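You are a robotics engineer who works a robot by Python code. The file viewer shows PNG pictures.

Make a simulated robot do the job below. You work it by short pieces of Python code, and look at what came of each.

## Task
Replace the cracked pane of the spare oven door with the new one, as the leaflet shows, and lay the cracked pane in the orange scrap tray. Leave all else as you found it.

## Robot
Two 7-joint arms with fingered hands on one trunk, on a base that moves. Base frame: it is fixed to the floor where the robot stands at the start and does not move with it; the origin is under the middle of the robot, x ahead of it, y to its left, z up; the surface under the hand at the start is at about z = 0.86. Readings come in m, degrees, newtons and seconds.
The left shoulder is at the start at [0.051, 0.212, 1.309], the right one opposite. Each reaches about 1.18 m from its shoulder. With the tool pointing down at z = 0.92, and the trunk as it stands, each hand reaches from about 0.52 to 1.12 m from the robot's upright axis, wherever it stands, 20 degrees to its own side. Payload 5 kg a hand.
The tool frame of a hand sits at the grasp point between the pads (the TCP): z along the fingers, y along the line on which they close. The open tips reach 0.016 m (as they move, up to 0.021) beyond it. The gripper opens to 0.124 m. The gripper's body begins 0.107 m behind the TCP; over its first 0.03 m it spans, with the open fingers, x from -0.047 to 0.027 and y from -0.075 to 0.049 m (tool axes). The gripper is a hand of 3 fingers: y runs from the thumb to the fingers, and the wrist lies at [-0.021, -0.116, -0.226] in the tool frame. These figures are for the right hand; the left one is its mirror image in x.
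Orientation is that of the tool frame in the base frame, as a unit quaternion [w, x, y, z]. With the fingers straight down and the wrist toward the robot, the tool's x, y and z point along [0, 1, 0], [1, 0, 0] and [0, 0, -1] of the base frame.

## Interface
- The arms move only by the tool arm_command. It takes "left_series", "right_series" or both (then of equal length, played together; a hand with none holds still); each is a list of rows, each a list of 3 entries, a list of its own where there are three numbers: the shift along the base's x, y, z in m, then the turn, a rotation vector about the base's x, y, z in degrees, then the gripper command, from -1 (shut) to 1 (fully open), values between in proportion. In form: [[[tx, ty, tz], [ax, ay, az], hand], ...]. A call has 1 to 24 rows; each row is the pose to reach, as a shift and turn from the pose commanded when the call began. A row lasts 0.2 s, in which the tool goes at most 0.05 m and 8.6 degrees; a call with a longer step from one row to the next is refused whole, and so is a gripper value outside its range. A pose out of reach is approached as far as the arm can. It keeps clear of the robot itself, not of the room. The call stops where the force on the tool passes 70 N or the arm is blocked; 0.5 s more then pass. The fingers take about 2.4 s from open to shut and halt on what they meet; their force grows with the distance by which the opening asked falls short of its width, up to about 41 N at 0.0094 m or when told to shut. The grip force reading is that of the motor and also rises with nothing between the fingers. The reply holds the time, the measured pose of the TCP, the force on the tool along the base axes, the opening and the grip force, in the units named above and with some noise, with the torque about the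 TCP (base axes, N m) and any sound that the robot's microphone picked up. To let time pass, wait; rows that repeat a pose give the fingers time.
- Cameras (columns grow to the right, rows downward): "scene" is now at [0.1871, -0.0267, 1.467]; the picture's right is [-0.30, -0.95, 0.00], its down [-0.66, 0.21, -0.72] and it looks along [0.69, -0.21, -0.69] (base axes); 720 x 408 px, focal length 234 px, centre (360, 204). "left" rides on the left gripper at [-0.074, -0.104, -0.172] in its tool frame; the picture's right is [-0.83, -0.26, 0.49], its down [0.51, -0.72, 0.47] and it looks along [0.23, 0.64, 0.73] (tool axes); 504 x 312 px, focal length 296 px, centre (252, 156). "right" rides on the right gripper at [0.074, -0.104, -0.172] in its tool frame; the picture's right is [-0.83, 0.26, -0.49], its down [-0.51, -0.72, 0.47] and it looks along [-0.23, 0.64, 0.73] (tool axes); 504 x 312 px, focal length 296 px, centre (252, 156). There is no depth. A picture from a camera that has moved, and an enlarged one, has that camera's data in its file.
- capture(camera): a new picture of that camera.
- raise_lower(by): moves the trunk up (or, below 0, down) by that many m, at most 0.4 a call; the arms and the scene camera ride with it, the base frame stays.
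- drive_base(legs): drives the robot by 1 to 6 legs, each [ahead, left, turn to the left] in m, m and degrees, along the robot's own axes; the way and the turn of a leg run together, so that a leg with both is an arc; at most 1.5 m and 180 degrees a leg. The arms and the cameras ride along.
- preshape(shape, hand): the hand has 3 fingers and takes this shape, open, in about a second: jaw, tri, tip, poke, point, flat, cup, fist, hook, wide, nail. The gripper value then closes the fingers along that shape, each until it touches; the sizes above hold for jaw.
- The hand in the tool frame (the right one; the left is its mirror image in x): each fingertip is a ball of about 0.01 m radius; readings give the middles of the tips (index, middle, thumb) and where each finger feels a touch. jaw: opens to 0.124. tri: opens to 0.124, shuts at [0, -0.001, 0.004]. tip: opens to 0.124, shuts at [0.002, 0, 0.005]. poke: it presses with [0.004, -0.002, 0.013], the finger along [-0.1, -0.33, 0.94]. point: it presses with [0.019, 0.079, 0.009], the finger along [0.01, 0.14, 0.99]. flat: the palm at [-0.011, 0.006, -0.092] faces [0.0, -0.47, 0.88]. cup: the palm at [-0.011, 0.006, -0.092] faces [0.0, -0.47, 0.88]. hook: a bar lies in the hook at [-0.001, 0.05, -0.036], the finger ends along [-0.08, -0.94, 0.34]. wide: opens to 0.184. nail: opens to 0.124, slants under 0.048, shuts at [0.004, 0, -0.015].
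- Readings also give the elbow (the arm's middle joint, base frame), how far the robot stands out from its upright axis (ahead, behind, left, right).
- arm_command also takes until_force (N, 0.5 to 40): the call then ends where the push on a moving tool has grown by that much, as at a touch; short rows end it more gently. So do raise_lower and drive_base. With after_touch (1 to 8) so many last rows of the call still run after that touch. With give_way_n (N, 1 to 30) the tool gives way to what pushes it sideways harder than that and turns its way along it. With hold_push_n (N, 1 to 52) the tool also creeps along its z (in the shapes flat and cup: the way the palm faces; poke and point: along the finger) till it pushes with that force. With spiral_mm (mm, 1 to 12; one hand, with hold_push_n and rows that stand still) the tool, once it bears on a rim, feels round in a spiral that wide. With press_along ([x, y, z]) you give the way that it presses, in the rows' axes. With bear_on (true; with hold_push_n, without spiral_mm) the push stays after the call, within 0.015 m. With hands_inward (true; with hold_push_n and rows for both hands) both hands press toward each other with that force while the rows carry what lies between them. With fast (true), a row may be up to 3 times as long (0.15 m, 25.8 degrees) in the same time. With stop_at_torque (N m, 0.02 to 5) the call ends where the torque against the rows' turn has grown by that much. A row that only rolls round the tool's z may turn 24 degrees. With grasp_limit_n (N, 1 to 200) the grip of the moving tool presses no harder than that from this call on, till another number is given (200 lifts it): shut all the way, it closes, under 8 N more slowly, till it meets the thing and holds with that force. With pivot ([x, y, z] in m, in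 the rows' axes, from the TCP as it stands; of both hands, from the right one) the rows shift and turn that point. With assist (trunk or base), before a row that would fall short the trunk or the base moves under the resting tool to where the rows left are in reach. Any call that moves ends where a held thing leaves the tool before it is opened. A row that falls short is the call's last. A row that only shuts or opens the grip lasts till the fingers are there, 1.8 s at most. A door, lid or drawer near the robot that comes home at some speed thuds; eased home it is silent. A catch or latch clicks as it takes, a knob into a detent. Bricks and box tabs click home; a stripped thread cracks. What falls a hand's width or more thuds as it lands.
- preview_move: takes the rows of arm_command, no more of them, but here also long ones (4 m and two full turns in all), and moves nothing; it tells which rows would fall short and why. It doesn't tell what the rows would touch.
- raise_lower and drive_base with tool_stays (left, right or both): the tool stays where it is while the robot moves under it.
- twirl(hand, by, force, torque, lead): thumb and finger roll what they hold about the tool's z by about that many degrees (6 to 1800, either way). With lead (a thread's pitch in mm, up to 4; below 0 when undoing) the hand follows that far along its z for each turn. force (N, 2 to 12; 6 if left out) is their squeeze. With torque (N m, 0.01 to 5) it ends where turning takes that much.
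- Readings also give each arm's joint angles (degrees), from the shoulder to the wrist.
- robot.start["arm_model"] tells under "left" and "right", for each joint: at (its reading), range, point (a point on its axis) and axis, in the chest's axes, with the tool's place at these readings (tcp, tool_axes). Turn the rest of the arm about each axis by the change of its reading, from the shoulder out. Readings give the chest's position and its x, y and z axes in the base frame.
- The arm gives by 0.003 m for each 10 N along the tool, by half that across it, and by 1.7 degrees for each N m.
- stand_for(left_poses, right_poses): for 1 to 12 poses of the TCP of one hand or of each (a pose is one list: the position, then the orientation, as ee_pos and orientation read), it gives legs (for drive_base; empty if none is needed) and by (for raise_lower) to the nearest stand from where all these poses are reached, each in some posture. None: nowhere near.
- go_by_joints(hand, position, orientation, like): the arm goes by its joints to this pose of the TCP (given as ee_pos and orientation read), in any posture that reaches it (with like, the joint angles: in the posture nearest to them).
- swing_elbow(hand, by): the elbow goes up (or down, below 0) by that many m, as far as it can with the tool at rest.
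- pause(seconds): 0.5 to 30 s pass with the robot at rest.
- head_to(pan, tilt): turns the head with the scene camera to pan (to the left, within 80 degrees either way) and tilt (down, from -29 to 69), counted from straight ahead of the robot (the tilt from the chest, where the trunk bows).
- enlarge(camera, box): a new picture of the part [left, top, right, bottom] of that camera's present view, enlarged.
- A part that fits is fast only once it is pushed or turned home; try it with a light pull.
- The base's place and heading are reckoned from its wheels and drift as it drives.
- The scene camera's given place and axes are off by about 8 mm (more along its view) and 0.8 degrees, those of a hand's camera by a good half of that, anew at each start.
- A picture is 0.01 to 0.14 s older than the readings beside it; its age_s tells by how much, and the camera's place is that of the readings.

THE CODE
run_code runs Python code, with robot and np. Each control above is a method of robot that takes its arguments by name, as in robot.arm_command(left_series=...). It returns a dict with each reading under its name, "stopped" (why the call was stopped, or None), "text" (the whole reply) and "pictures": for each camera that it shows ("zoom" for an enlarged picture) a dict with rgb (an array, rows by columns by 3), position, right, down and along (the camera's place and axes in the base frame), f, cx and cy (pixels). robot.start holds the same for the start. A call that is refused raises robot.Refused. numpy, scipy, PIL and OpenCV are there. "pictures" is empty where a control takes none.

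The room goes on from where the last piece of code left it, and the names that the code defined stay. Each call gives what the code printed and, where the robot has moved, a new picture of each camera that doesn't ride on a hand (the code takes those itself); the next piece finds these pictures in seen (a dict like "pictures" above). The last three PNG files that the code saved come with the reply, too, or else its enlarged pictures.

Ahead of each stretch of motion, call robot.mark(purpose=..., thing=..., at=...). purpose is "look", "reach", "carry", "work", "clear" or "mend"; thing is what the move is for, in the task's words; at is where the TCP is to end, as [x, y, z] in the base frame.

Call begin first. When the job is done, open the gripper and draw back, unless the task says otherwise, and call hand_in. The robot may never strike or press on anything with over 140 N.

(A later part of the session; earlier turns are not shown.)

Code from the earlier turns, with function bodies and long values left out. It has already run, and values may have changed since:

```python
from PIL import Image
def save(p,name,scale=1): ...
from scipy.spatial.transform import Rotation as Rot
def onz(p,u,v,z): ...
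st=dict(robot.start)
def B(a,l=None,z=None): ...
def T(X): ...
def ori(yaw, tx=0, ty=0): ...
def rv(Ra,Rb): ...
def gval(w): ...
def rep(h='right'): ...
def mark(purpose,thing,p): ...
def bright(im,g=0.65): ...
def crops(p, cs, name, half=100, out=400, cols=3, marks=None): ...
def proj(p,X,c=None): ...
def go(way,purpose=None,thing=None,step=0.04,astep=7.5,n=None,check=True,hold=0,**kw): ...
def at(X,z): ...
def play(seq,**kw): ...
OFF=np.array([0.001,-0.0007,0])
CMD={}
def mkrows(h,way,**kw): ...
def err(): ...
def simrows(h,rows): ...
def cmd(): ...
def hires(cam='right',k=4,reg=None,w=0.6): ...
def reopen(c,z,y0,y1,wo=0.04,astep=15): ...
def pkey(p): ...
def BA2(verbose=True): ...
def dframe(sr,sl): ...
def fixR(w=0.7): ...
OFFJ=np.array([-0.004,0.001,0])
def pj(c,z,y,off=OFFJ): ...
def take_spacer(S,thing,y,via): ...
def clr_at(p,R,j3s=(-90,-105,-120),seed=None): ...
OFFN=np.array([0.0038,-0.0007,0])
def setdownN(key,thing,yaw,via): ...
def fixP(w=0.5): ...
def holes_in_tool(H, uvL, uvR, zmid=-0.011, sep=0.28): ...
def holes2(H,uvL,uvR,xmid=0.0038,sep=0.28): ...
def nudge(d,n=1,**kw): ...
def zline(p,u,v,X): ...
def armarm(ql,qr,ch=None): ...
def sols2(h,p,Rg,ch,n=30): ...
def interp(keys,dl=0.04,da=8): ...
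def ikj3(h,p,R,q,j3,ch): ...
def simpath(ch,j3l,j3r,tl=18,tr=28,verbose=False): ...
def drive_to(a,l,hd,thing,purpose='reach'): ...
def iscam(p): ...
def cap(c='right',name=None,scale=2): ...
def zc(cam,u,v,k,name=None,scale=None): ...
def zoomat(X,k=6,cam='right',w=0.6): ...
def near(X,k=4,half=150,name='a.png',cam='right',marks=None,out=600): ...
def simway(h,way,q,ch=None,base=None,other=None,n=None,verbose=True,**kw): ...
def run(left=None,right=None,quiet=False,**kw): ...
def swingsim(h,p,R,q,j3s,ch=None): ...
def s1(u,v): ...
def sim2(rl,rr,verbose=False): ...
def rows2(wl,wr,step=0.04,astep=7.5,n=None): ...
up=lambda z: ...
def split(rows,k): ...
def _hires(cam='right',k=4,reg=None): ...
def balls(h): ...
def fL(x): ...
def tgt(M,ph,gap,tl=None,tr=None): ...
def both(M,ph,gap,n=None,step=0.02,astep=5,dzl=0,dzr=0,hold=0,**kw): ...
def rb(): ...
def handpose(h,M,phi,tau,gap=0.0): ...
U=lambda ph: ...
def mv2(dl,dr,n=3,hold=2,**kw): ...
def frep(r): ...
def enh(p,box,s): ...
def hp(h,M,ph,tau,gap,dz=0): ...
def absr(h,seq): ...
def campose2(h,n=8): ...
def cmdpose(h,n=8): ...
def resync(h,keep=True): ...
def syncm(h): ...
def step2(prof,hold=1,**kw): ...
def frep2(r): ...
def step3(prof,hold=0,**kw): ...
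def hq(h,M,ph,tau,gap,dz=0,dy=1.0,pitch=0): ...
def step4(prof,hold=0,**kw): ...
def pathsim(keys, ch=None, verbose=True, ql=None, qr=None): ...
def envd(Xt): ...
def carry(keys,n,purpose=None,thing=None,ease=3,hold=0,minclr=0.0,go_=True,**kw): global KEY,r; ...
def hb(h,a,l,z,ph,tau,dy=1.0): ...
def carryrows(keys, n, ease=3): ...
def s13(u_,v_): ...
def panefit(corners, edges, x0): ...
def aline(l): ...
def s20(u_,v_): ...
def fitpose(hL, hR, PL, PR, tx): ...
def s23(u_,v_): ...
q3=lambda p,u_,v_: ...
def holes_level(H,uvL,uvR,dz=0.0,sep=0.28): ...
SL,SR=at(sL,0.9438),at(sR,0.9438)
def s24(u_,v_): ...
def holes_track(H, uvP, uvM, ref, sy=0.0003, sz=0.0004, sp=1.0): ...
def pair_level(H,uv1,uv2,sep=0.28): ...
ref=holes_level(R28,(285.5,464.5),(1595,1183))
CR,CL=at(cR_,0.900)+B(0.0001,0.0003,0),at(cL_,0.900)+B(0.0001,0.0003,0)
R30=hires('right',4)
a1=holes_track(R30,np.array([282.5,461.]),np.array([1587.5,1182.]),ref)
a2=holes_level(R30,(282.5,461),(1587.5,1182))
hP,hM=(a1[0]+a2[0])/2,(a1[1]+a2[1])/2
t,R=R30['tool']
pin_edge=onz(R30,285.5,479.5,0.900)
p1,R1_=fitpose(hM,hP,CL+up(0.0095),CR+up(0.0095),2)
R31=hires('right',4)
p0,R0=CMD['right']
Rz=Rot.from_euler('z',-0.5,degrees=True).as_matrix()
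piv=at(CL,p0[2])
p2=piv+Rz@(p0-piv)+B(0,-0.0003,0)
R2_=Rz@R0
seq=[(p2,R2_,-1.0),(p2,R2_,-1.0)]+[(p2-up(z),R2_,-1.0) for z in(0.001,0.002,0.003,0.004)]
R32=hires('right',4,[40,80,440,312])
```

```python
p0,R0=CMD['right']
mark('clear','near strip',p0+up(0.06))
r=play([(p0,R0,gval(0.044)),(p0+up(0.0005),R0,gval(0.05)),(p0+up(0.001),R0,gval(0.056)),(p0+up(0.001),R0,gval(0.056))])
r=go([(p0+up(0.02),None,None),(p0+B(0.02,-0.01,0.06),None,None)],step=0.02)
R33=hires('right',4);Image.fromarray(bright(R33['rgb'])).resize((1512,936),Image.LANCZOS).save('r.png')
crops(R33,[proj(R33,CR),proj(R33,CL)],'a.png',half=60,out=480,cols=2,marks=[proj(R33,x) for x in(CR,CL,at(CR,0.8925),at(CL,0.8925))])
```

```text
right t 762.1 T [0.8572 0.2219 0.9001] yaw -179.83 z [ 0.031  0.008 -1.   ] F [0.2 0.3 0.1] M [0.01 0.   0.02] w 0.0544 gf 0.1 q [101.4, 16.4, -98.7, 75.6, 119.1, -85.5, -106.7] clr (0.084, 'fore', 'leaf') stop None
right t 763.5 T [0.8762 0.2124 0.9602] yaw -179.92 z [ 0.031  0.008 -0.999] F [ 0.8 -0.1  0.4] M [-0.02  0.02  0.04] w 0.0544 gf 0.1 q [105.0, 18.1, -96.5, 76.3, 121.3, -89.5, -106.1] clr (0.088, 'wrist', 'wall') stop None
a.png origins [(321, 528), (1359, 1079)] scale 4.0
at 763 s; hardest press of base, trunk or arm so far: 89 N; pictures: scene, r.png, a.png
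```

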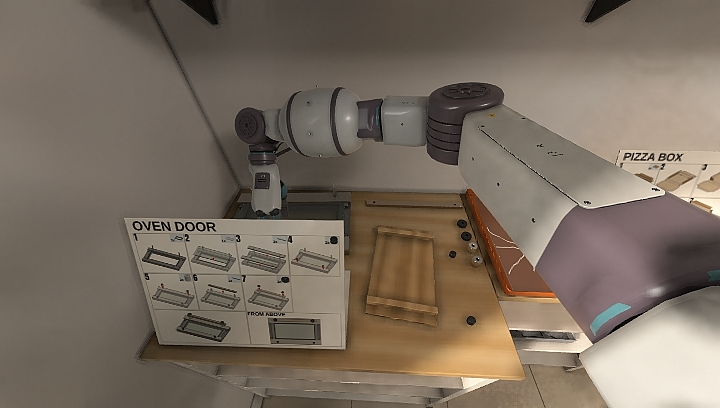

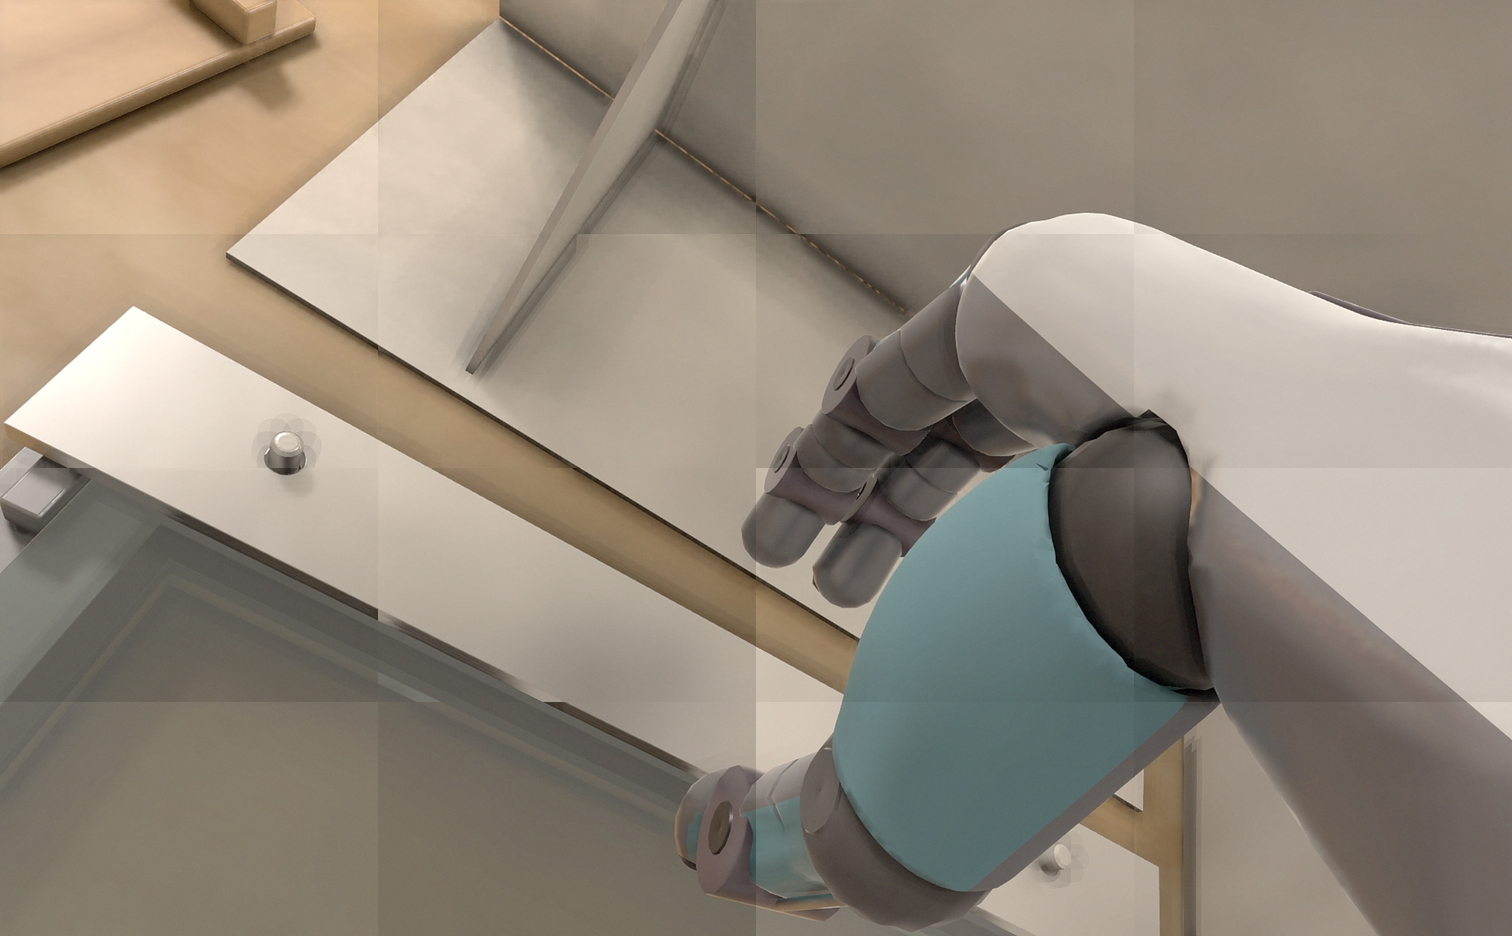

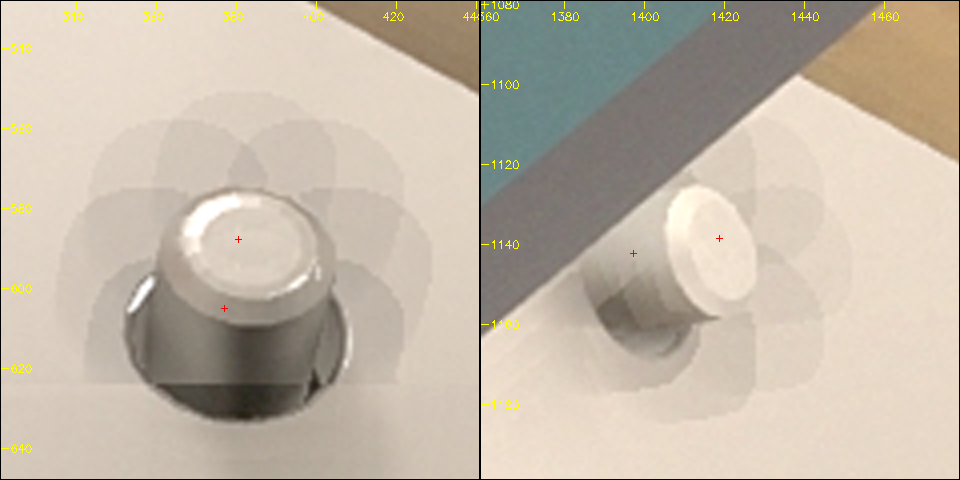

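```python
cR_,cL_=pair_level(R33,(382.3,589.5),(1419.8,1139.8));print('pins',T(cR_).round(4),T(cL_).round(4),T(onz(R33,382.3,589.5,0.9005)).round(4),T(onz(R33,1419.8,1139.8,0.9005)).round(4))
Sx=hires('scene',6,[430,220,500,340])
crops(Sx,[proj(Sx,B(0.838,-0.27,0.867)),proj(Sx,B(0.657,-0.266,0.867))],'a.png',half=50,out=400,cols=2,marks=[proj(Sx,B(0.838,-0.27,0.8735)),proj(Sx,B(0.657,-0.266,0.8735))])
yc=112;C1=B(0.838,-0.270,0)
way=[(B(0.88,0.05,0.975),ori(165),gval(0.045)),(B(0.865,-0.15,0.965),ori(130),gval(0.04)),(pj(C1,0.935,yc),ori(yc+3),gval(0.036)),(pj(C1,0.905,yc),ori(yc),gval(0.036))]
r=go(way,'reach','cap',step=0.035,check=0.02)
R34=near([at(C1,0.8735)],k=4,half=200,out=800,name='r.png');print(st['right_fingertips'])
```

```text
pins [0.8581 0.0826 0.8999] [0.8569 0.3626 0.8999] [0.8584 0.0827 0.9005] [0.8572 0.3621 0.9005]
a.png origins [(2657, 1467), (2774, 1857)] scale 4.0
right t 767.1 T [ 0.8338 -0.2698  0.9063] yaw 111.96 z [-0.001 -0.004 -1.   ] F [-0.2  0.1 -0.6] M [-0.05  0.02  0.03] w 0.0351 gf 0.0 q [98.4, 85.9, -99.7, 113.4, 119.0, -59.2, -81.3] clr (0.118, 'hand', 'table') stop None
r.png origins [(774, 735)] scale 2.0
[[0.0087, 0.0264, 0.0046], [-0.0152, 0.0276, 0.0049], [-0.0002, -0.0284, 0.0039]]
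at 767 s; hardest press of base, trunk or arm so far: 89 N; pictures: scene, a.png, r.png
```

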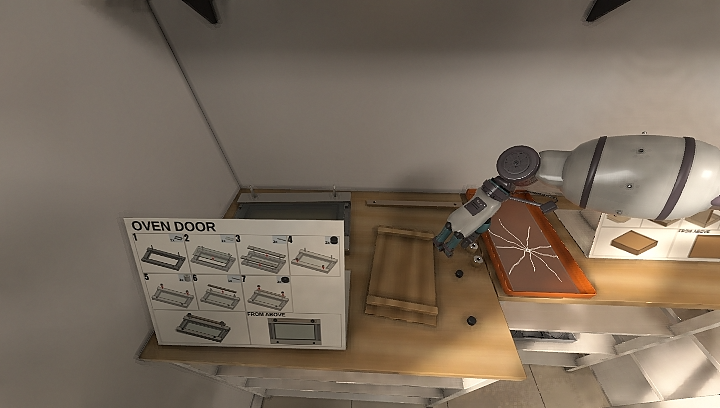

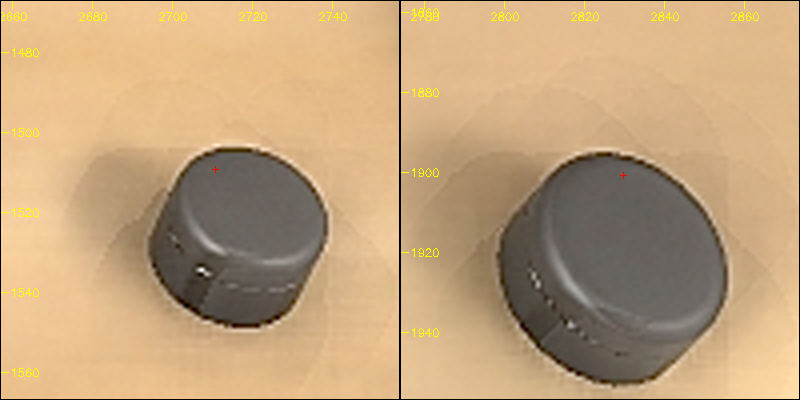

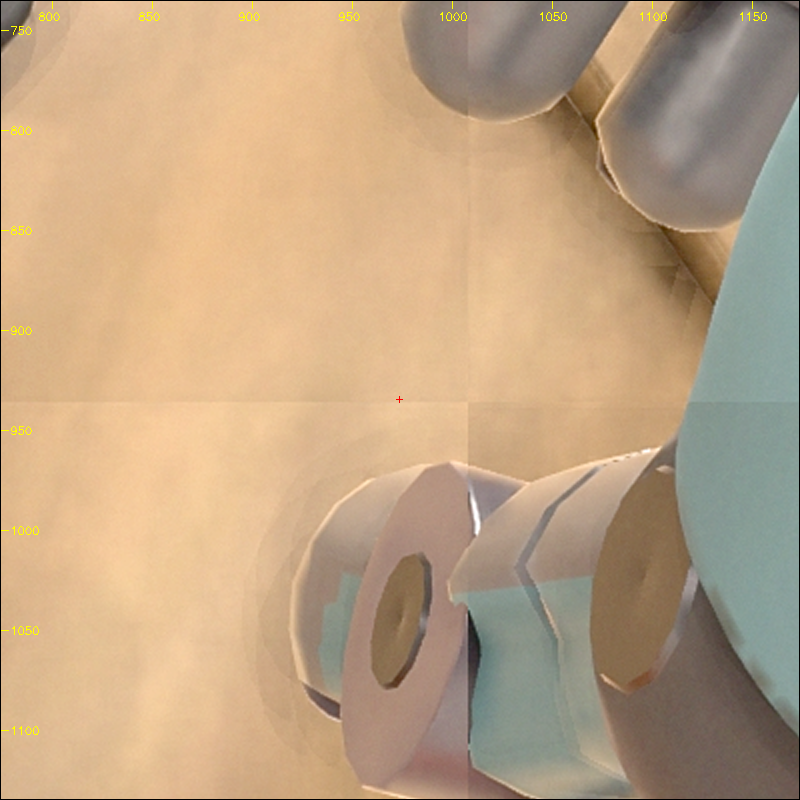

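```python
Sy=hires('scene',6,[400,190,520,340]);Image.fromarray(bright(Sy['rgb'][1200:2040,2400:3120])).save('s.png')
R34=hires('right',3);Image.fromarray(bright(R34['rgb'])).save('r.png')
Image.fromarray(bright(Sx['rgb'][1200:2040,2400:3120])).save('a.png')
print(r['text'][-900:])
```

```text
.5]
left_elbow: [-0.0701, 0.2905, 1.001]
right_ee_pos: [0.7806, -0.3983, 0.9063]
right_orientation: [-0.001, -0.112, 0.994, -0.002]
right_force: [-0.2, 0.1, -0.6]
right_wrist_torque: [-0.05, 0.03, 0.03]
right_grip_width: 0.0351
right_gripper_force: 0.0
right_shape: jaw
right_fingertips: [[0.0087, 0.0264, 0.0046], [-0.0152, 0.0276, 0.0049], [-0.0002, -0.0284, 0.0039]]
right_joint angles: [98.4, 85.9, -99.7, 113.4, 119.0, -59.2, -81.3]
right_elbow: [0.4823, -0.7402, 1.2846]
right joints allow a turn about the tool's z of: [200.0, -130.0]
trunk travel left (down, up): [-0.495, 0.068]
robot x, y, heading: [0.2559, -0.0832, 9.3]
stands out: [0.557, 0.345, 0.5, 0.764]
chest position: [0.2851, -0.0741, 1.3126]
chest axes: [[0.9244, 0.1526, -0.3495], [-0.1629, 0.9866, -0.0001], [0.3448, 0.057, 0.9369]]
head pan, tilt: [-18.0, 45.0]
hardest press of base, trunk or arm so far: 89 N
stops so far: 1
at 767 s; hardest press of base, trunk or arm so far: 89 N; pictures: s.png, r.png, a.png
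```

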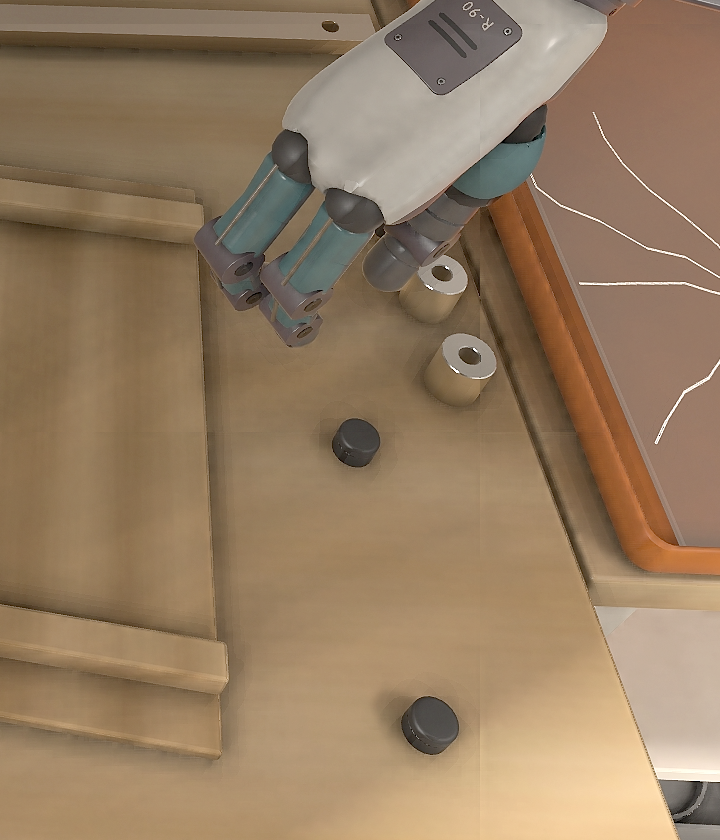

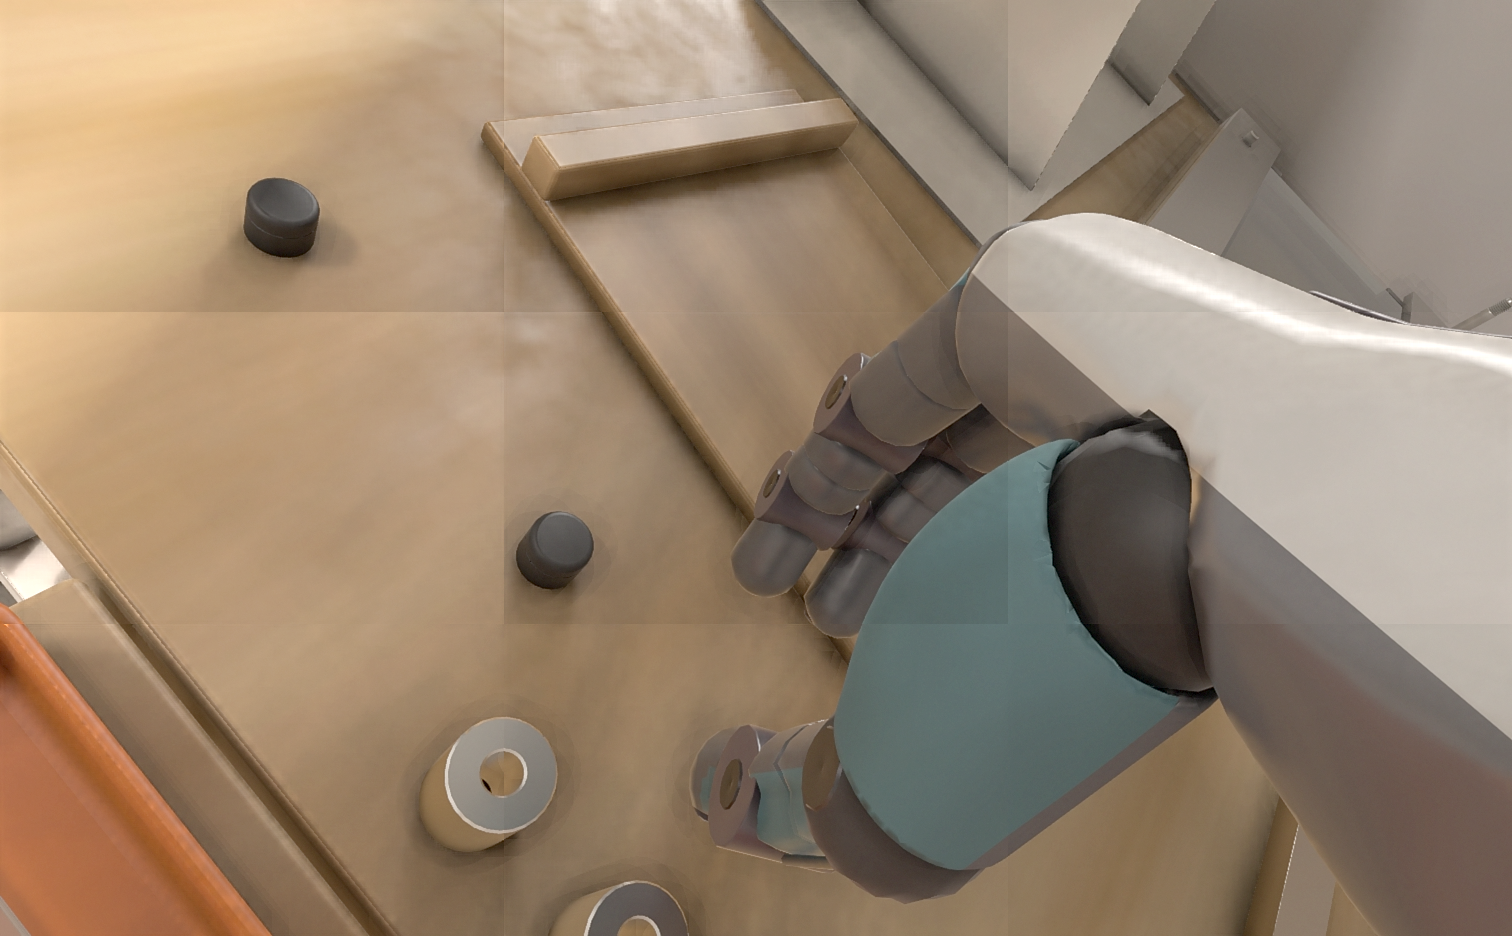

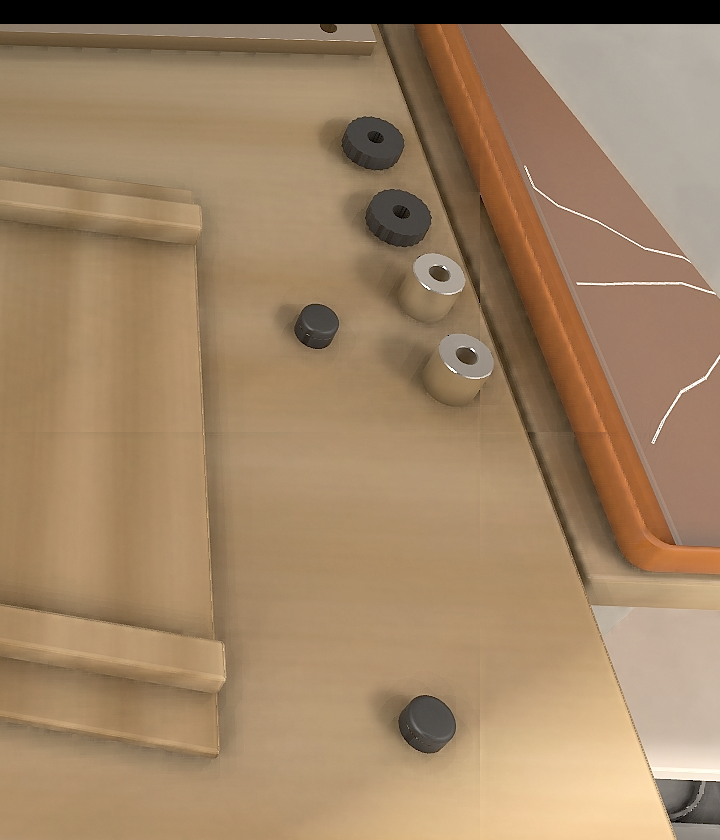

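```python
import inspect
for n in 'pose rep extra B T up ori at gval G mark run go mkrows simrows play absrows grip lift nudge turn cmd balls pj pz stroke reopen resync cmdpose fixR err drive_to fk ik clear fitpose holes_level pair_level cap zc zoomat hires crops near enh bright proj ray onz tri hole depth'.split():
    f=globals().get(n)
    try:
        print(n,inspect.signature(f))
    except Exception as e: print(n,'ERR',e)
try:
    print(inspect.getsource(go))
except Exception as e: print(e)
print(OFFJ,OFFN,OFF,SR,SL,CR,CL)
print(T(CR),T(CL),T(SR),T(SL))
```

```text
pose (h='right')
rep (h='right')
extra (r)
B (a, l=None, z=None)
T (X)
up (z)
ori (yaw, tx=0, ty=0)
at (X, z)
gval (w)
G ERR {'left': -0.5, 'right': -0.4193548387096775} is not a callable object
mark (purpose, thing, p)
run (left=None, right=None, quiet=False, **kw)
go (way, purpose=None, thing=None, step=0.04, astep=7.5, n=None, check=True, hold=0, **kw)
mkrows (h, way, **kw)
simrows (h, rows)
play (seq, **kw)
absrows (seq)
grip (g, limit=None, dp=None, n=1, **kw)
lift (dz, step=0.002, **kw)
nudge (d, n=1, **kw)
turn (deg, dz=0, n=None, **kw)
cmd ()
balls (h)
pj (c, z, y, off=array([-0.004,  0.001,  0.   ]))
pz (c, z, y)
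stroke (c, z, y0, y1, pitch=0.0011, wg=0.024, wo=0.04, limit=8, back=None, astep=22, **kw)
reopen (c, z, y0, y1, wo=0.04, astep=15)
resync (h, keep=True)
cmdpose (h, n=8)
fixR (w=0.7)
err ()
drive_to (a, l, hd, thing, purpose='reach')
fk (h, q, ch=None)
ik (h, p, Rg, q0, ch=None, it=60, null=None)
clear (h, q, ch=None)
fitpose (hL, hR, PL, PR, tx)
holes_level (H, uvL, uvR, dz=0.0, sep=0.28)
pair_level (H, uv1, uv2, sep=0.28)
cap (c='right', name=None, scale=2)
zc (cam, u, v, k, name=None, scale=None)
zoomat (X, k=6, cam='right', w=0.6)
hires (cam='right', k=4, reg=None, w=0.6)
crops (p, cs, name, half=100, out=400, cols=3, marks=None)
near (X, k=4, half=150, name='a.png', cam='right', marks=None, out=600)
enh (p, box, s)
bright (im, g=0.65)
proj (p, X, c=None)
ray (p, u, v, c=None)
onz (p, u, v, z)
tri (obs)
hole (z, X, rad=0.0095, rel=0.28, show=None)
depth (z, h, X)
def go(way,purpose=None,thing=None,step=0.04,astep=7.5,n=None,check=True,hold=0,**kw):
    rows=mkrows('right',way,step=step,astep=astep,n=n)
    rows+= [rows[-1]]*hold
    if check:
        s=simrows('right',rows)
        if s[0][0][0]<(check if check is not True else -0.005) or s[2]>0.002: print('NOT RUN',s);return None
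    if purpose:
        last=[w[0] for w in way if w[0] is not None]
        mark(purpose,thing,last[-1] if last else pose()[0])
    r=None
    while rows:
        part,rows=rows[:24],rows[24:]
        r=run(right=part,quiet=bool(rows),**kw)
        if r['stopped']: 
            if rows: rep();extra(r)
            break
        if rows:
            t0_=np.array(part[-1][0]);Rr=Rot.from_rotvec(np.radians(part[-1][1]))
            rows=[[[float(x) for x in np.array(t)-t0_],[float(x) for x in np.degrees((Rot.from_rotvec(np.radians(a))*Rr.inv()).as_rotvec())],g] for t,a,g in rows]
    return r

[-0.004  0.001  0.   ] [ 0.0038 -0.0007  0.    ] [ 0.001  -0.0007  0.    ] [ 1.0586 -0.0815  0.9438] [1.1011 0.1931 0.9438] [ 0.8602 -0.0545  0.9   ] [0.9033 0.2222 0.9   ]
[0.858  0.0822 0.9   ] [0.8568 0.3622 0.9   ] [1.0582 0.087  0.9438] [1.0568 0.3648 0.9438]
at 767 s; hardest press of base, trunk or arm so far: 89 N; pictures: none, as the robot has not moved
```

```python
Ra=hires('right',3)
save(Ra,'r.png',1)
S0=cap('scene','s.png',2)
rep()
print([T(b).round(4) for b in balls('right')])
```

```text
right t 767.1 T [ 0.8338 -0.2698  0.9063] yaw 111.96 z [-0.001 -0.004 -1.   ] F [-0.2  0.1 -0.6] M [-0.05  0.02  0.03] w 0.0351 gf 0.0 q [98.4, 85.9, -99.7, 113.4, 119.0, -59.2, -81.3] clr (0.118, 'hand', 'table') stop None
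[array([ 0.8158, -0.2486,  0.9016]), array([ 0.8375, -0.2386,  0.9013]), array([ 0.8446, -0.2961,  0.9025])]
at 767 s; hardest press of base, trunk or arm so far: 89 N; pictures: r.png, s.png
```

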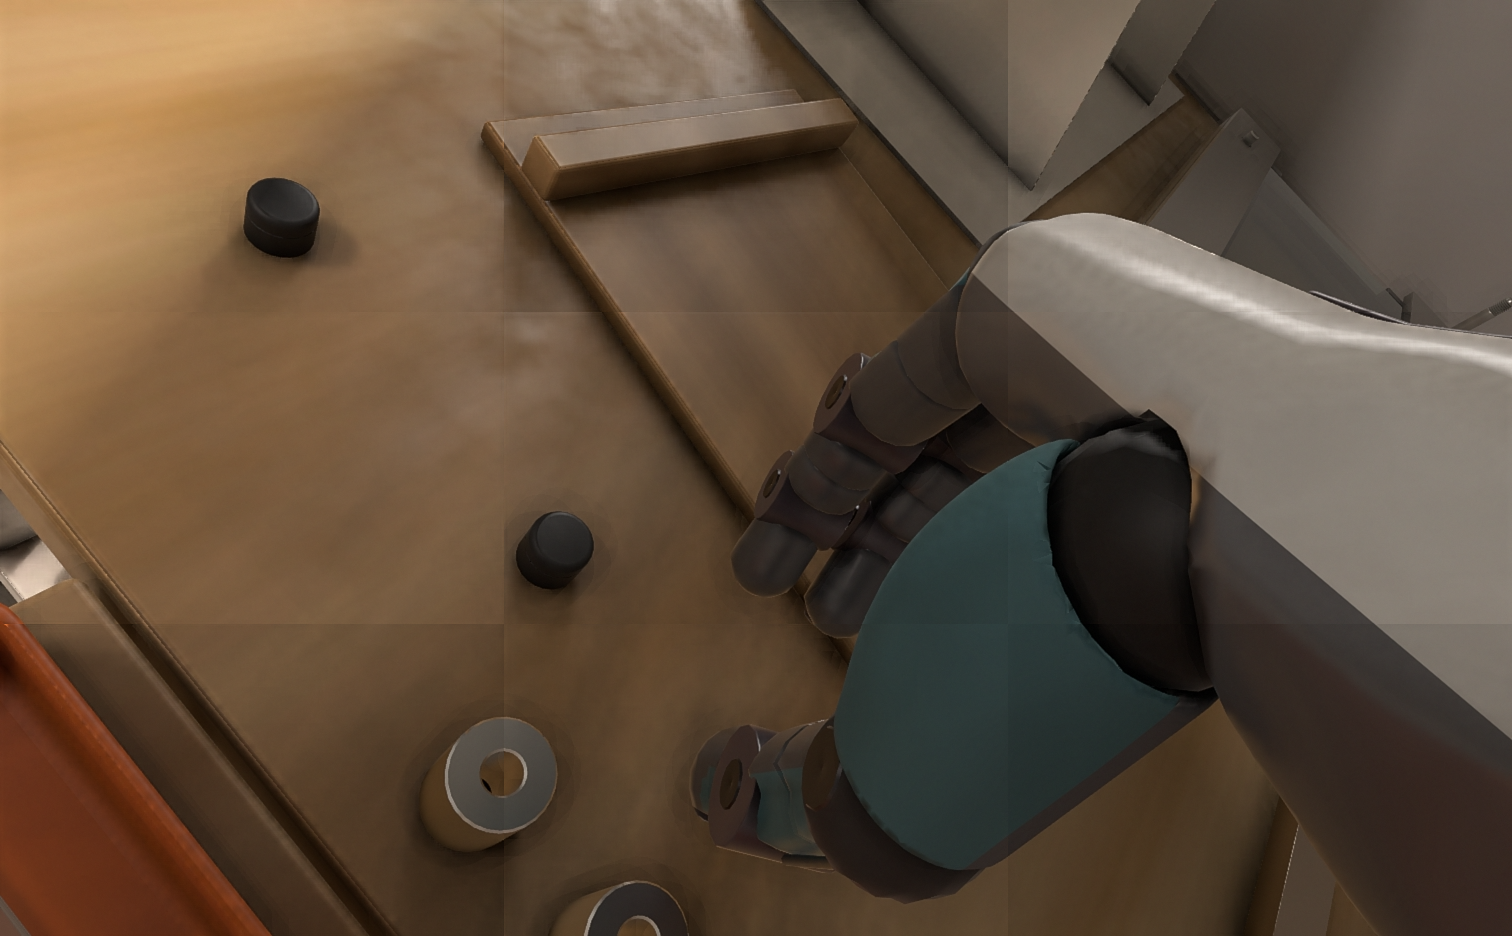

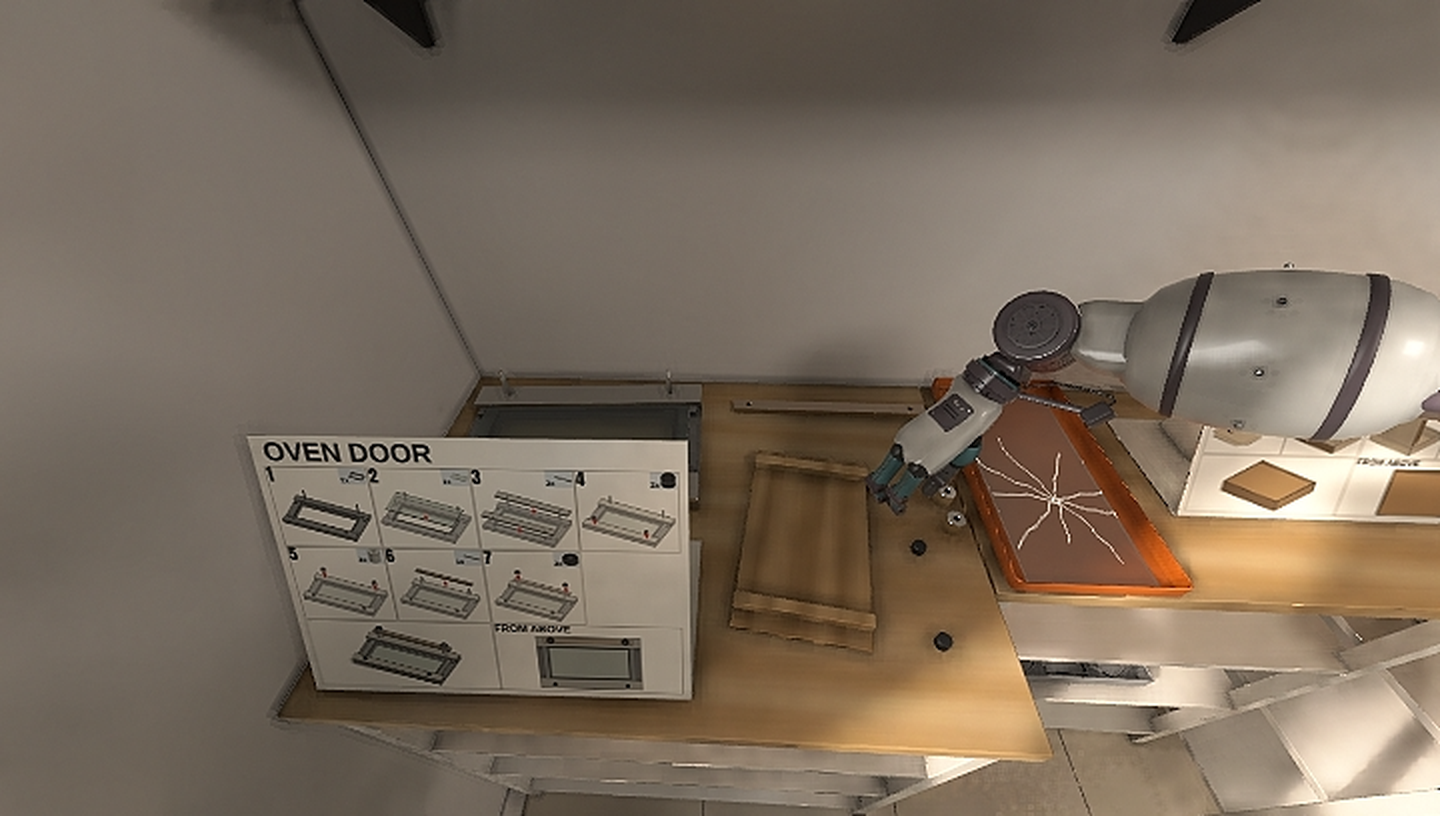

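```python
c1=onz(Ra,562,538,0.8735);c2=onz(Ra,283,202,0.8735)
print(T(c1),T(c2))
H=near([c1,c2],k=6,half=130,name='a.png',out=700)
Hs=near([c1,c2],k=6,half=100,name='b.png',out=700,cam='scene')
```

```text
[ 0.7755 -0.2743  0.8735] [ 0.6554 -0.2677  0.8735]
a.png origins [(994, 946), (436, 274)] scale 2.6923076923076925
b.png origins [(2661, 1527), (2738, 1806)] scale 3.5
at 767 s; hardest press of base, trunk or arm so far: 89 N; pictures: a.png, b.png
```

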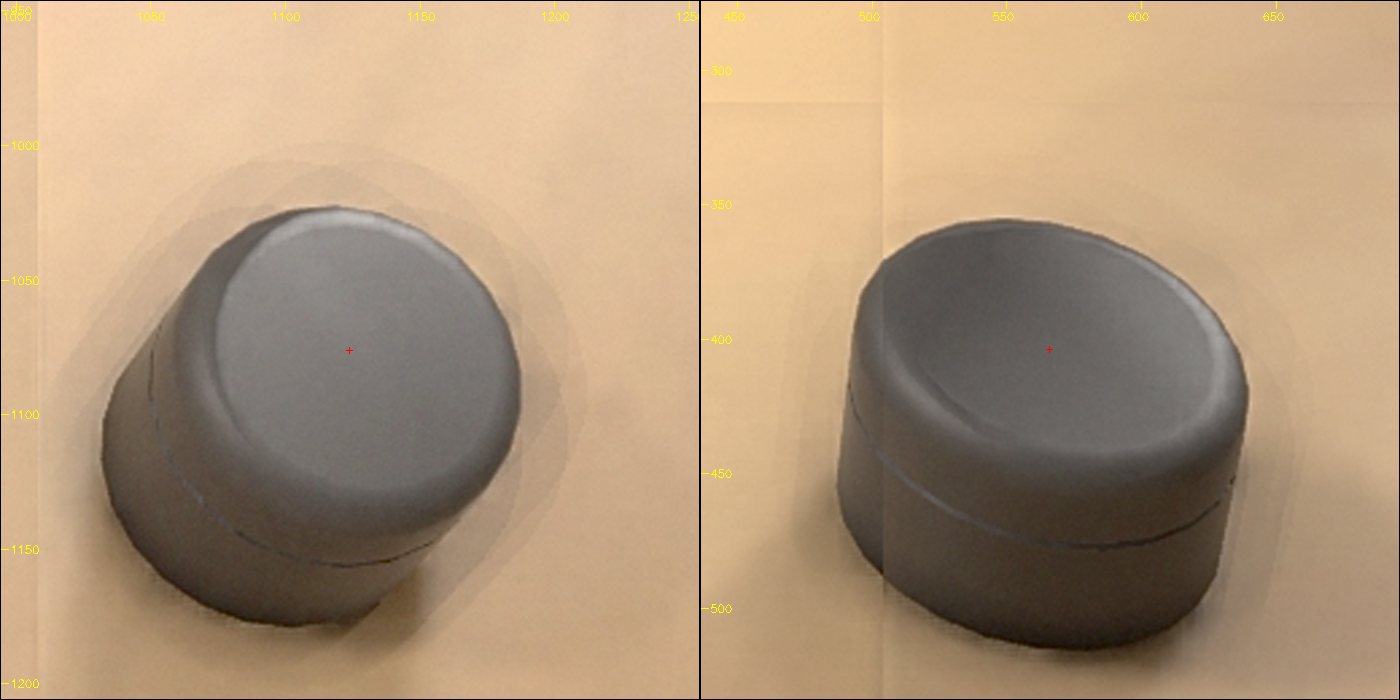

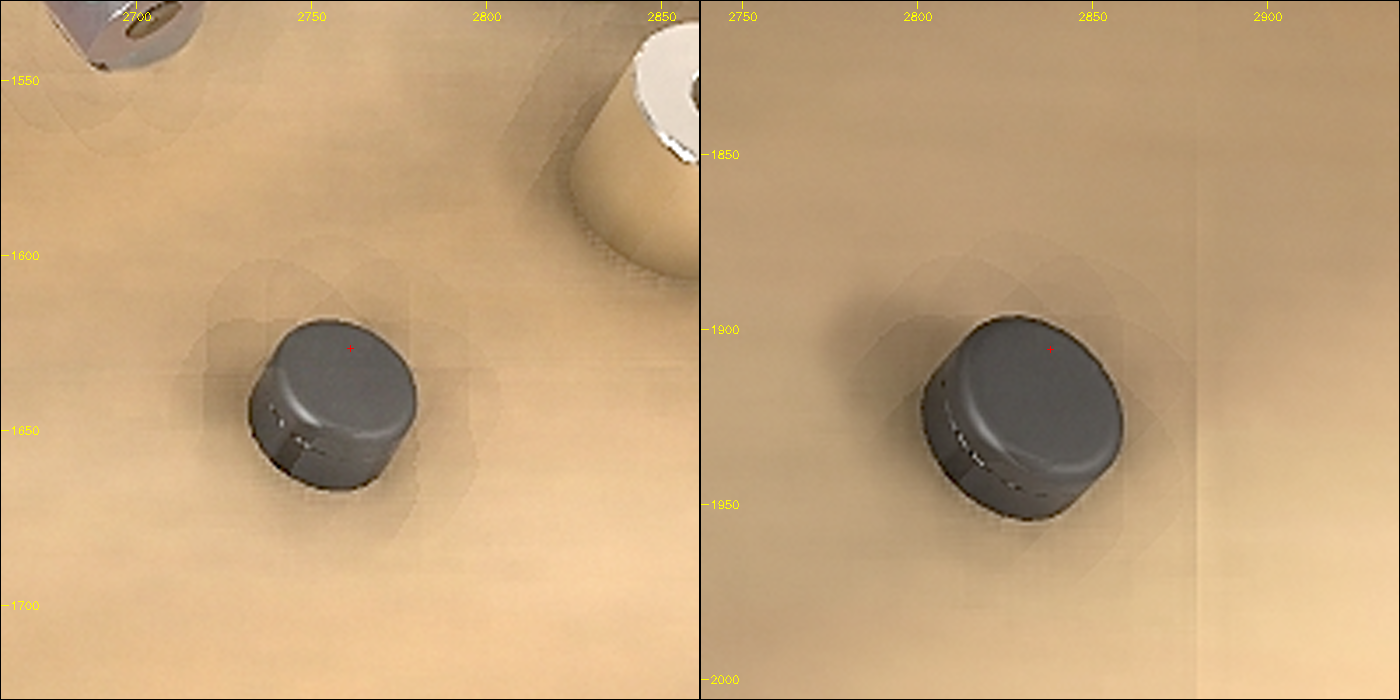

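```python
print('board edge',T(onz(Ra,487,130,0.866)),T(onz(Ra,835,650,0.866)))
print('spacers',T(onz(Ra,502,773,0.885)),T(onz(Ra,637,936,0.885)))
c1=onz(H,1124.5,1079,0.8735);c2=onz(H,567,403,0.8735);print(T(c1),T(c2))
print(err())
for C in (CR,CL):
  for y in (105,112,120):
    way=[(pj(c1,0.877,112),ori(112),None),(pj(c1,0.95,112),ori(112),None),(pj(B(0.86,-0.1,0),0.96,y),ori(y),None),(pj(C,0.95,y),ori(y),None),(pj(C,0.91,y),ori(y),None)]
    print(T(C).round(3),y,simrows('right',mkrows('right',way)))
```

```text
board edge [ 0.647  -0.1834  0.866 ] [ 0.8537 -0.2259  0.866 ]
spacers [ 0.8088 -0.3303  0.885 ] [ 0.8532 -0.3323  0.885 ]
[ 0.7759 -0.2745  0.8735] [ 0.6553 -0.2675  0.8735]
('read', array([-0.9,  2.6,  1.3]), array([-0.25,  0.05, -0.04]), 'cam', array([ 1.3,  1.5, -0.4]), array([-0.34, -0.28,  0.01]))
[0.858 0.082 0.9  ] 105 (((0.07, 'cam', 'leaf'), 33, np.float64(0.0)), 21, np.float64(0.0), array([101.,  50., -99., 110.,  99., -44., -35.]))
[0.858 0.082 0.9  ] 112 (((0.084, 'cam', 'leaf'), 35, np.float64(0.0)), 21, np.float64(0.0), array([101.,  49., -98., 108., 105., -48., -45.]))
[0.858 0.082 0.9  ] 120 (((0.092, 'hand', 'leaf'), 34, np.float64(0.0)), 21, np.float64(0.0), array([100.,  47., -98., 105., 110., -52., -55.]))
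[0.857 0.362 0.9  ] 105 (((0.033, 'cam', 'leaf'), 43, np.float64(0.0)), 21, np.float64(0.0), array([101.,  17., -98.,  84.,  97., -44., -25.]))
[0.857 0.362 0.9  ] 112 (((0.048, 'cam', 'leaf'), 42, np.float64(0.0)), 21, np.float64(0.0), array([101.,  16., -97.,  82., 104., -47., -37.]))
[0.857 0.362 0.9  ] 120 (((0.06, 'hand', 'lwall'), 38, np.float64(0.0)), 21, np.float64(0.0), array([101.,  15., -96.,  78., 110., -52., -48.]))
at 767 s; hardest press of base, trunk or arm so far: 89 N; pictures: none, as the robot has not moved
```

```python
resync('right')
Y=114
r=go([(pj(c1,0.899,Y),ori(Y),gval(0.034)),(pj(c1,0.8795,Y),ori(Y),gval(0.034))],'reach','push cap',step=0.018)
print(err());print([T(b).round(4) for b in balls('right')])
H1=near([c1],k=4,half=250,name='a.png',out=900)
```

```text
right t 768.8 T [ 0.7726 -0.2762  0.88  ] yaw 113.8 z [-0.004  0.001 -1.   ] F [ 0.5  0.9 -0.1] M [ 0.03  0.02 -0.01] w 0.0341 gf 0.1 q [93.9, 89.8, -100.7, 119.6, 116.5, -55.2, -83.0] clr (0.093, 'hand', 'table') stop None
('read', array([-0. ,  0.9,  0.5]), array([ 0.04,  0.25, -0.2 ]), 'cam', array([ 0.4, -0.1, -0.6]), array([ 0.  ,  0.1 , -0.16]))
[array([ 0.754 , -0.2555,  0.8755]), array([ 0.7747, -0.2462,  0.8756]), array([ 0.7841, -0.302 ,  0.8758])]
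a.png origins [(791, 643)] scale 1.8
at 769 s; hardest press of base, trunk or arm so far: 89 N; pictures: scene, a.png
```

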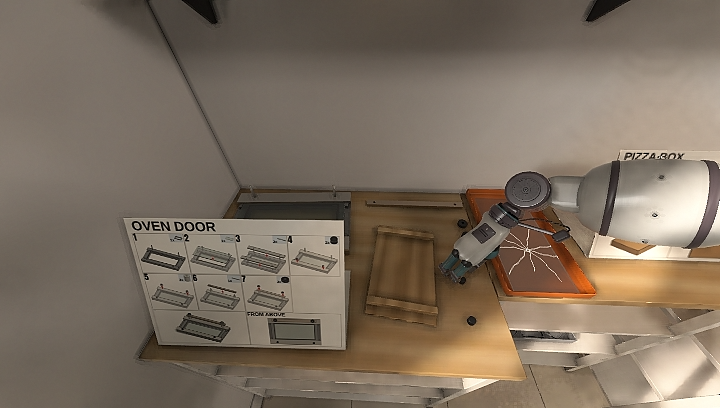

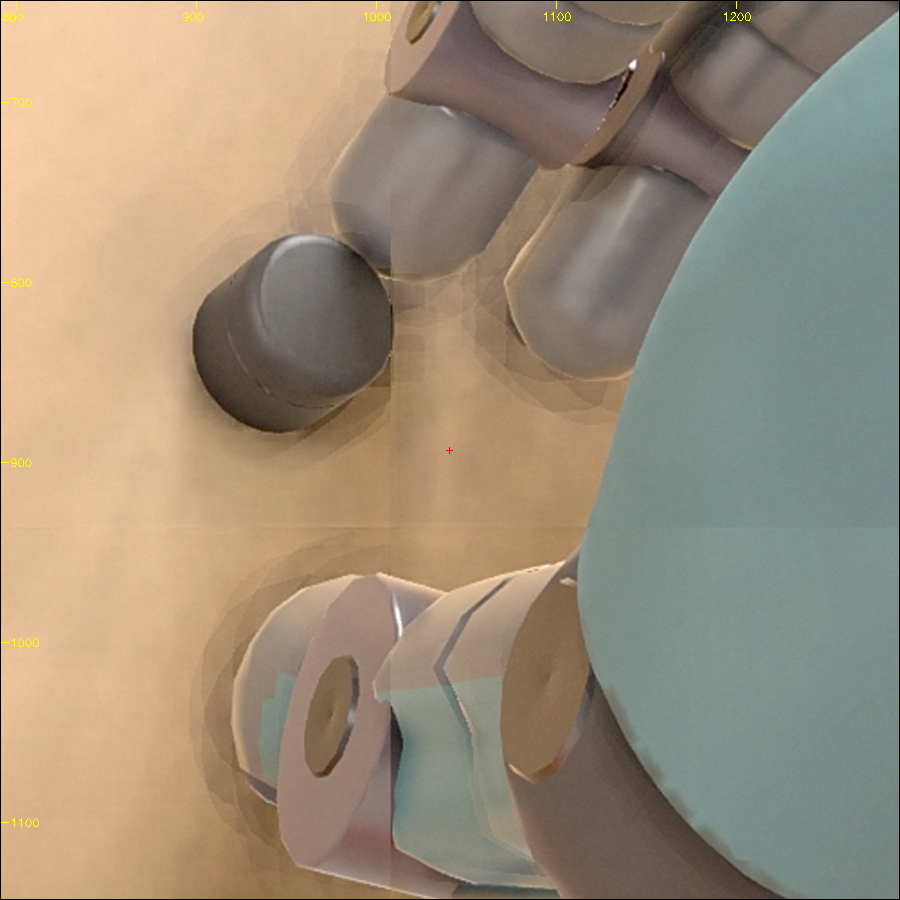

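```python
c1b=onz(H1,970,816,0.8735);print(T(c1b))
Rb=hires('right',3);save(Rb,'r.png',1)
Hs2=near([c1b,c2],k=6,half=150,name='b.png',out=700,cam='scene')
print(T(onz(Hs,2760,1634,0.8735)),T(onz(Hs,2835,1919,0.8735)))
print({k:v for k,v in st.items() if 'touch' in k or 'finger' in k})
```

```text
[ 0.7565 -0.275   0.8735]
b.png origins [(2626, 1516), (2688, 1757)] scale 2.3333333333333335
[ 0.7719 -0.2727  0.8735] [ 0.6506 -0.2649  0.8735]
{'left_fingertips': [[-0.0081, 0.0254, 0.0053], [0.0167, 0.0254, 0.0054], [-0.0007, -0.0259, 0.0037]], 'right_fingertips': [[0.0087, 0.0264, 0.0046], [-0.014, 0.0266, 0.0044], [-0.0001, -0.0283, 0.0041]], 'right_touch': [[0.0076, 0.0182, 0.0049], [-0.0149, 0.0191, 0.0042], [0.0006, -0.0274, 0.0044]], 'fingers rolled': -331.0, 'left_touch': [None, [0.0158, 0.0875, -0.0072], None]}
at 769 s; hardest press of base, trunk or arm so far: 89 N; pictures: r.png, b.png
```

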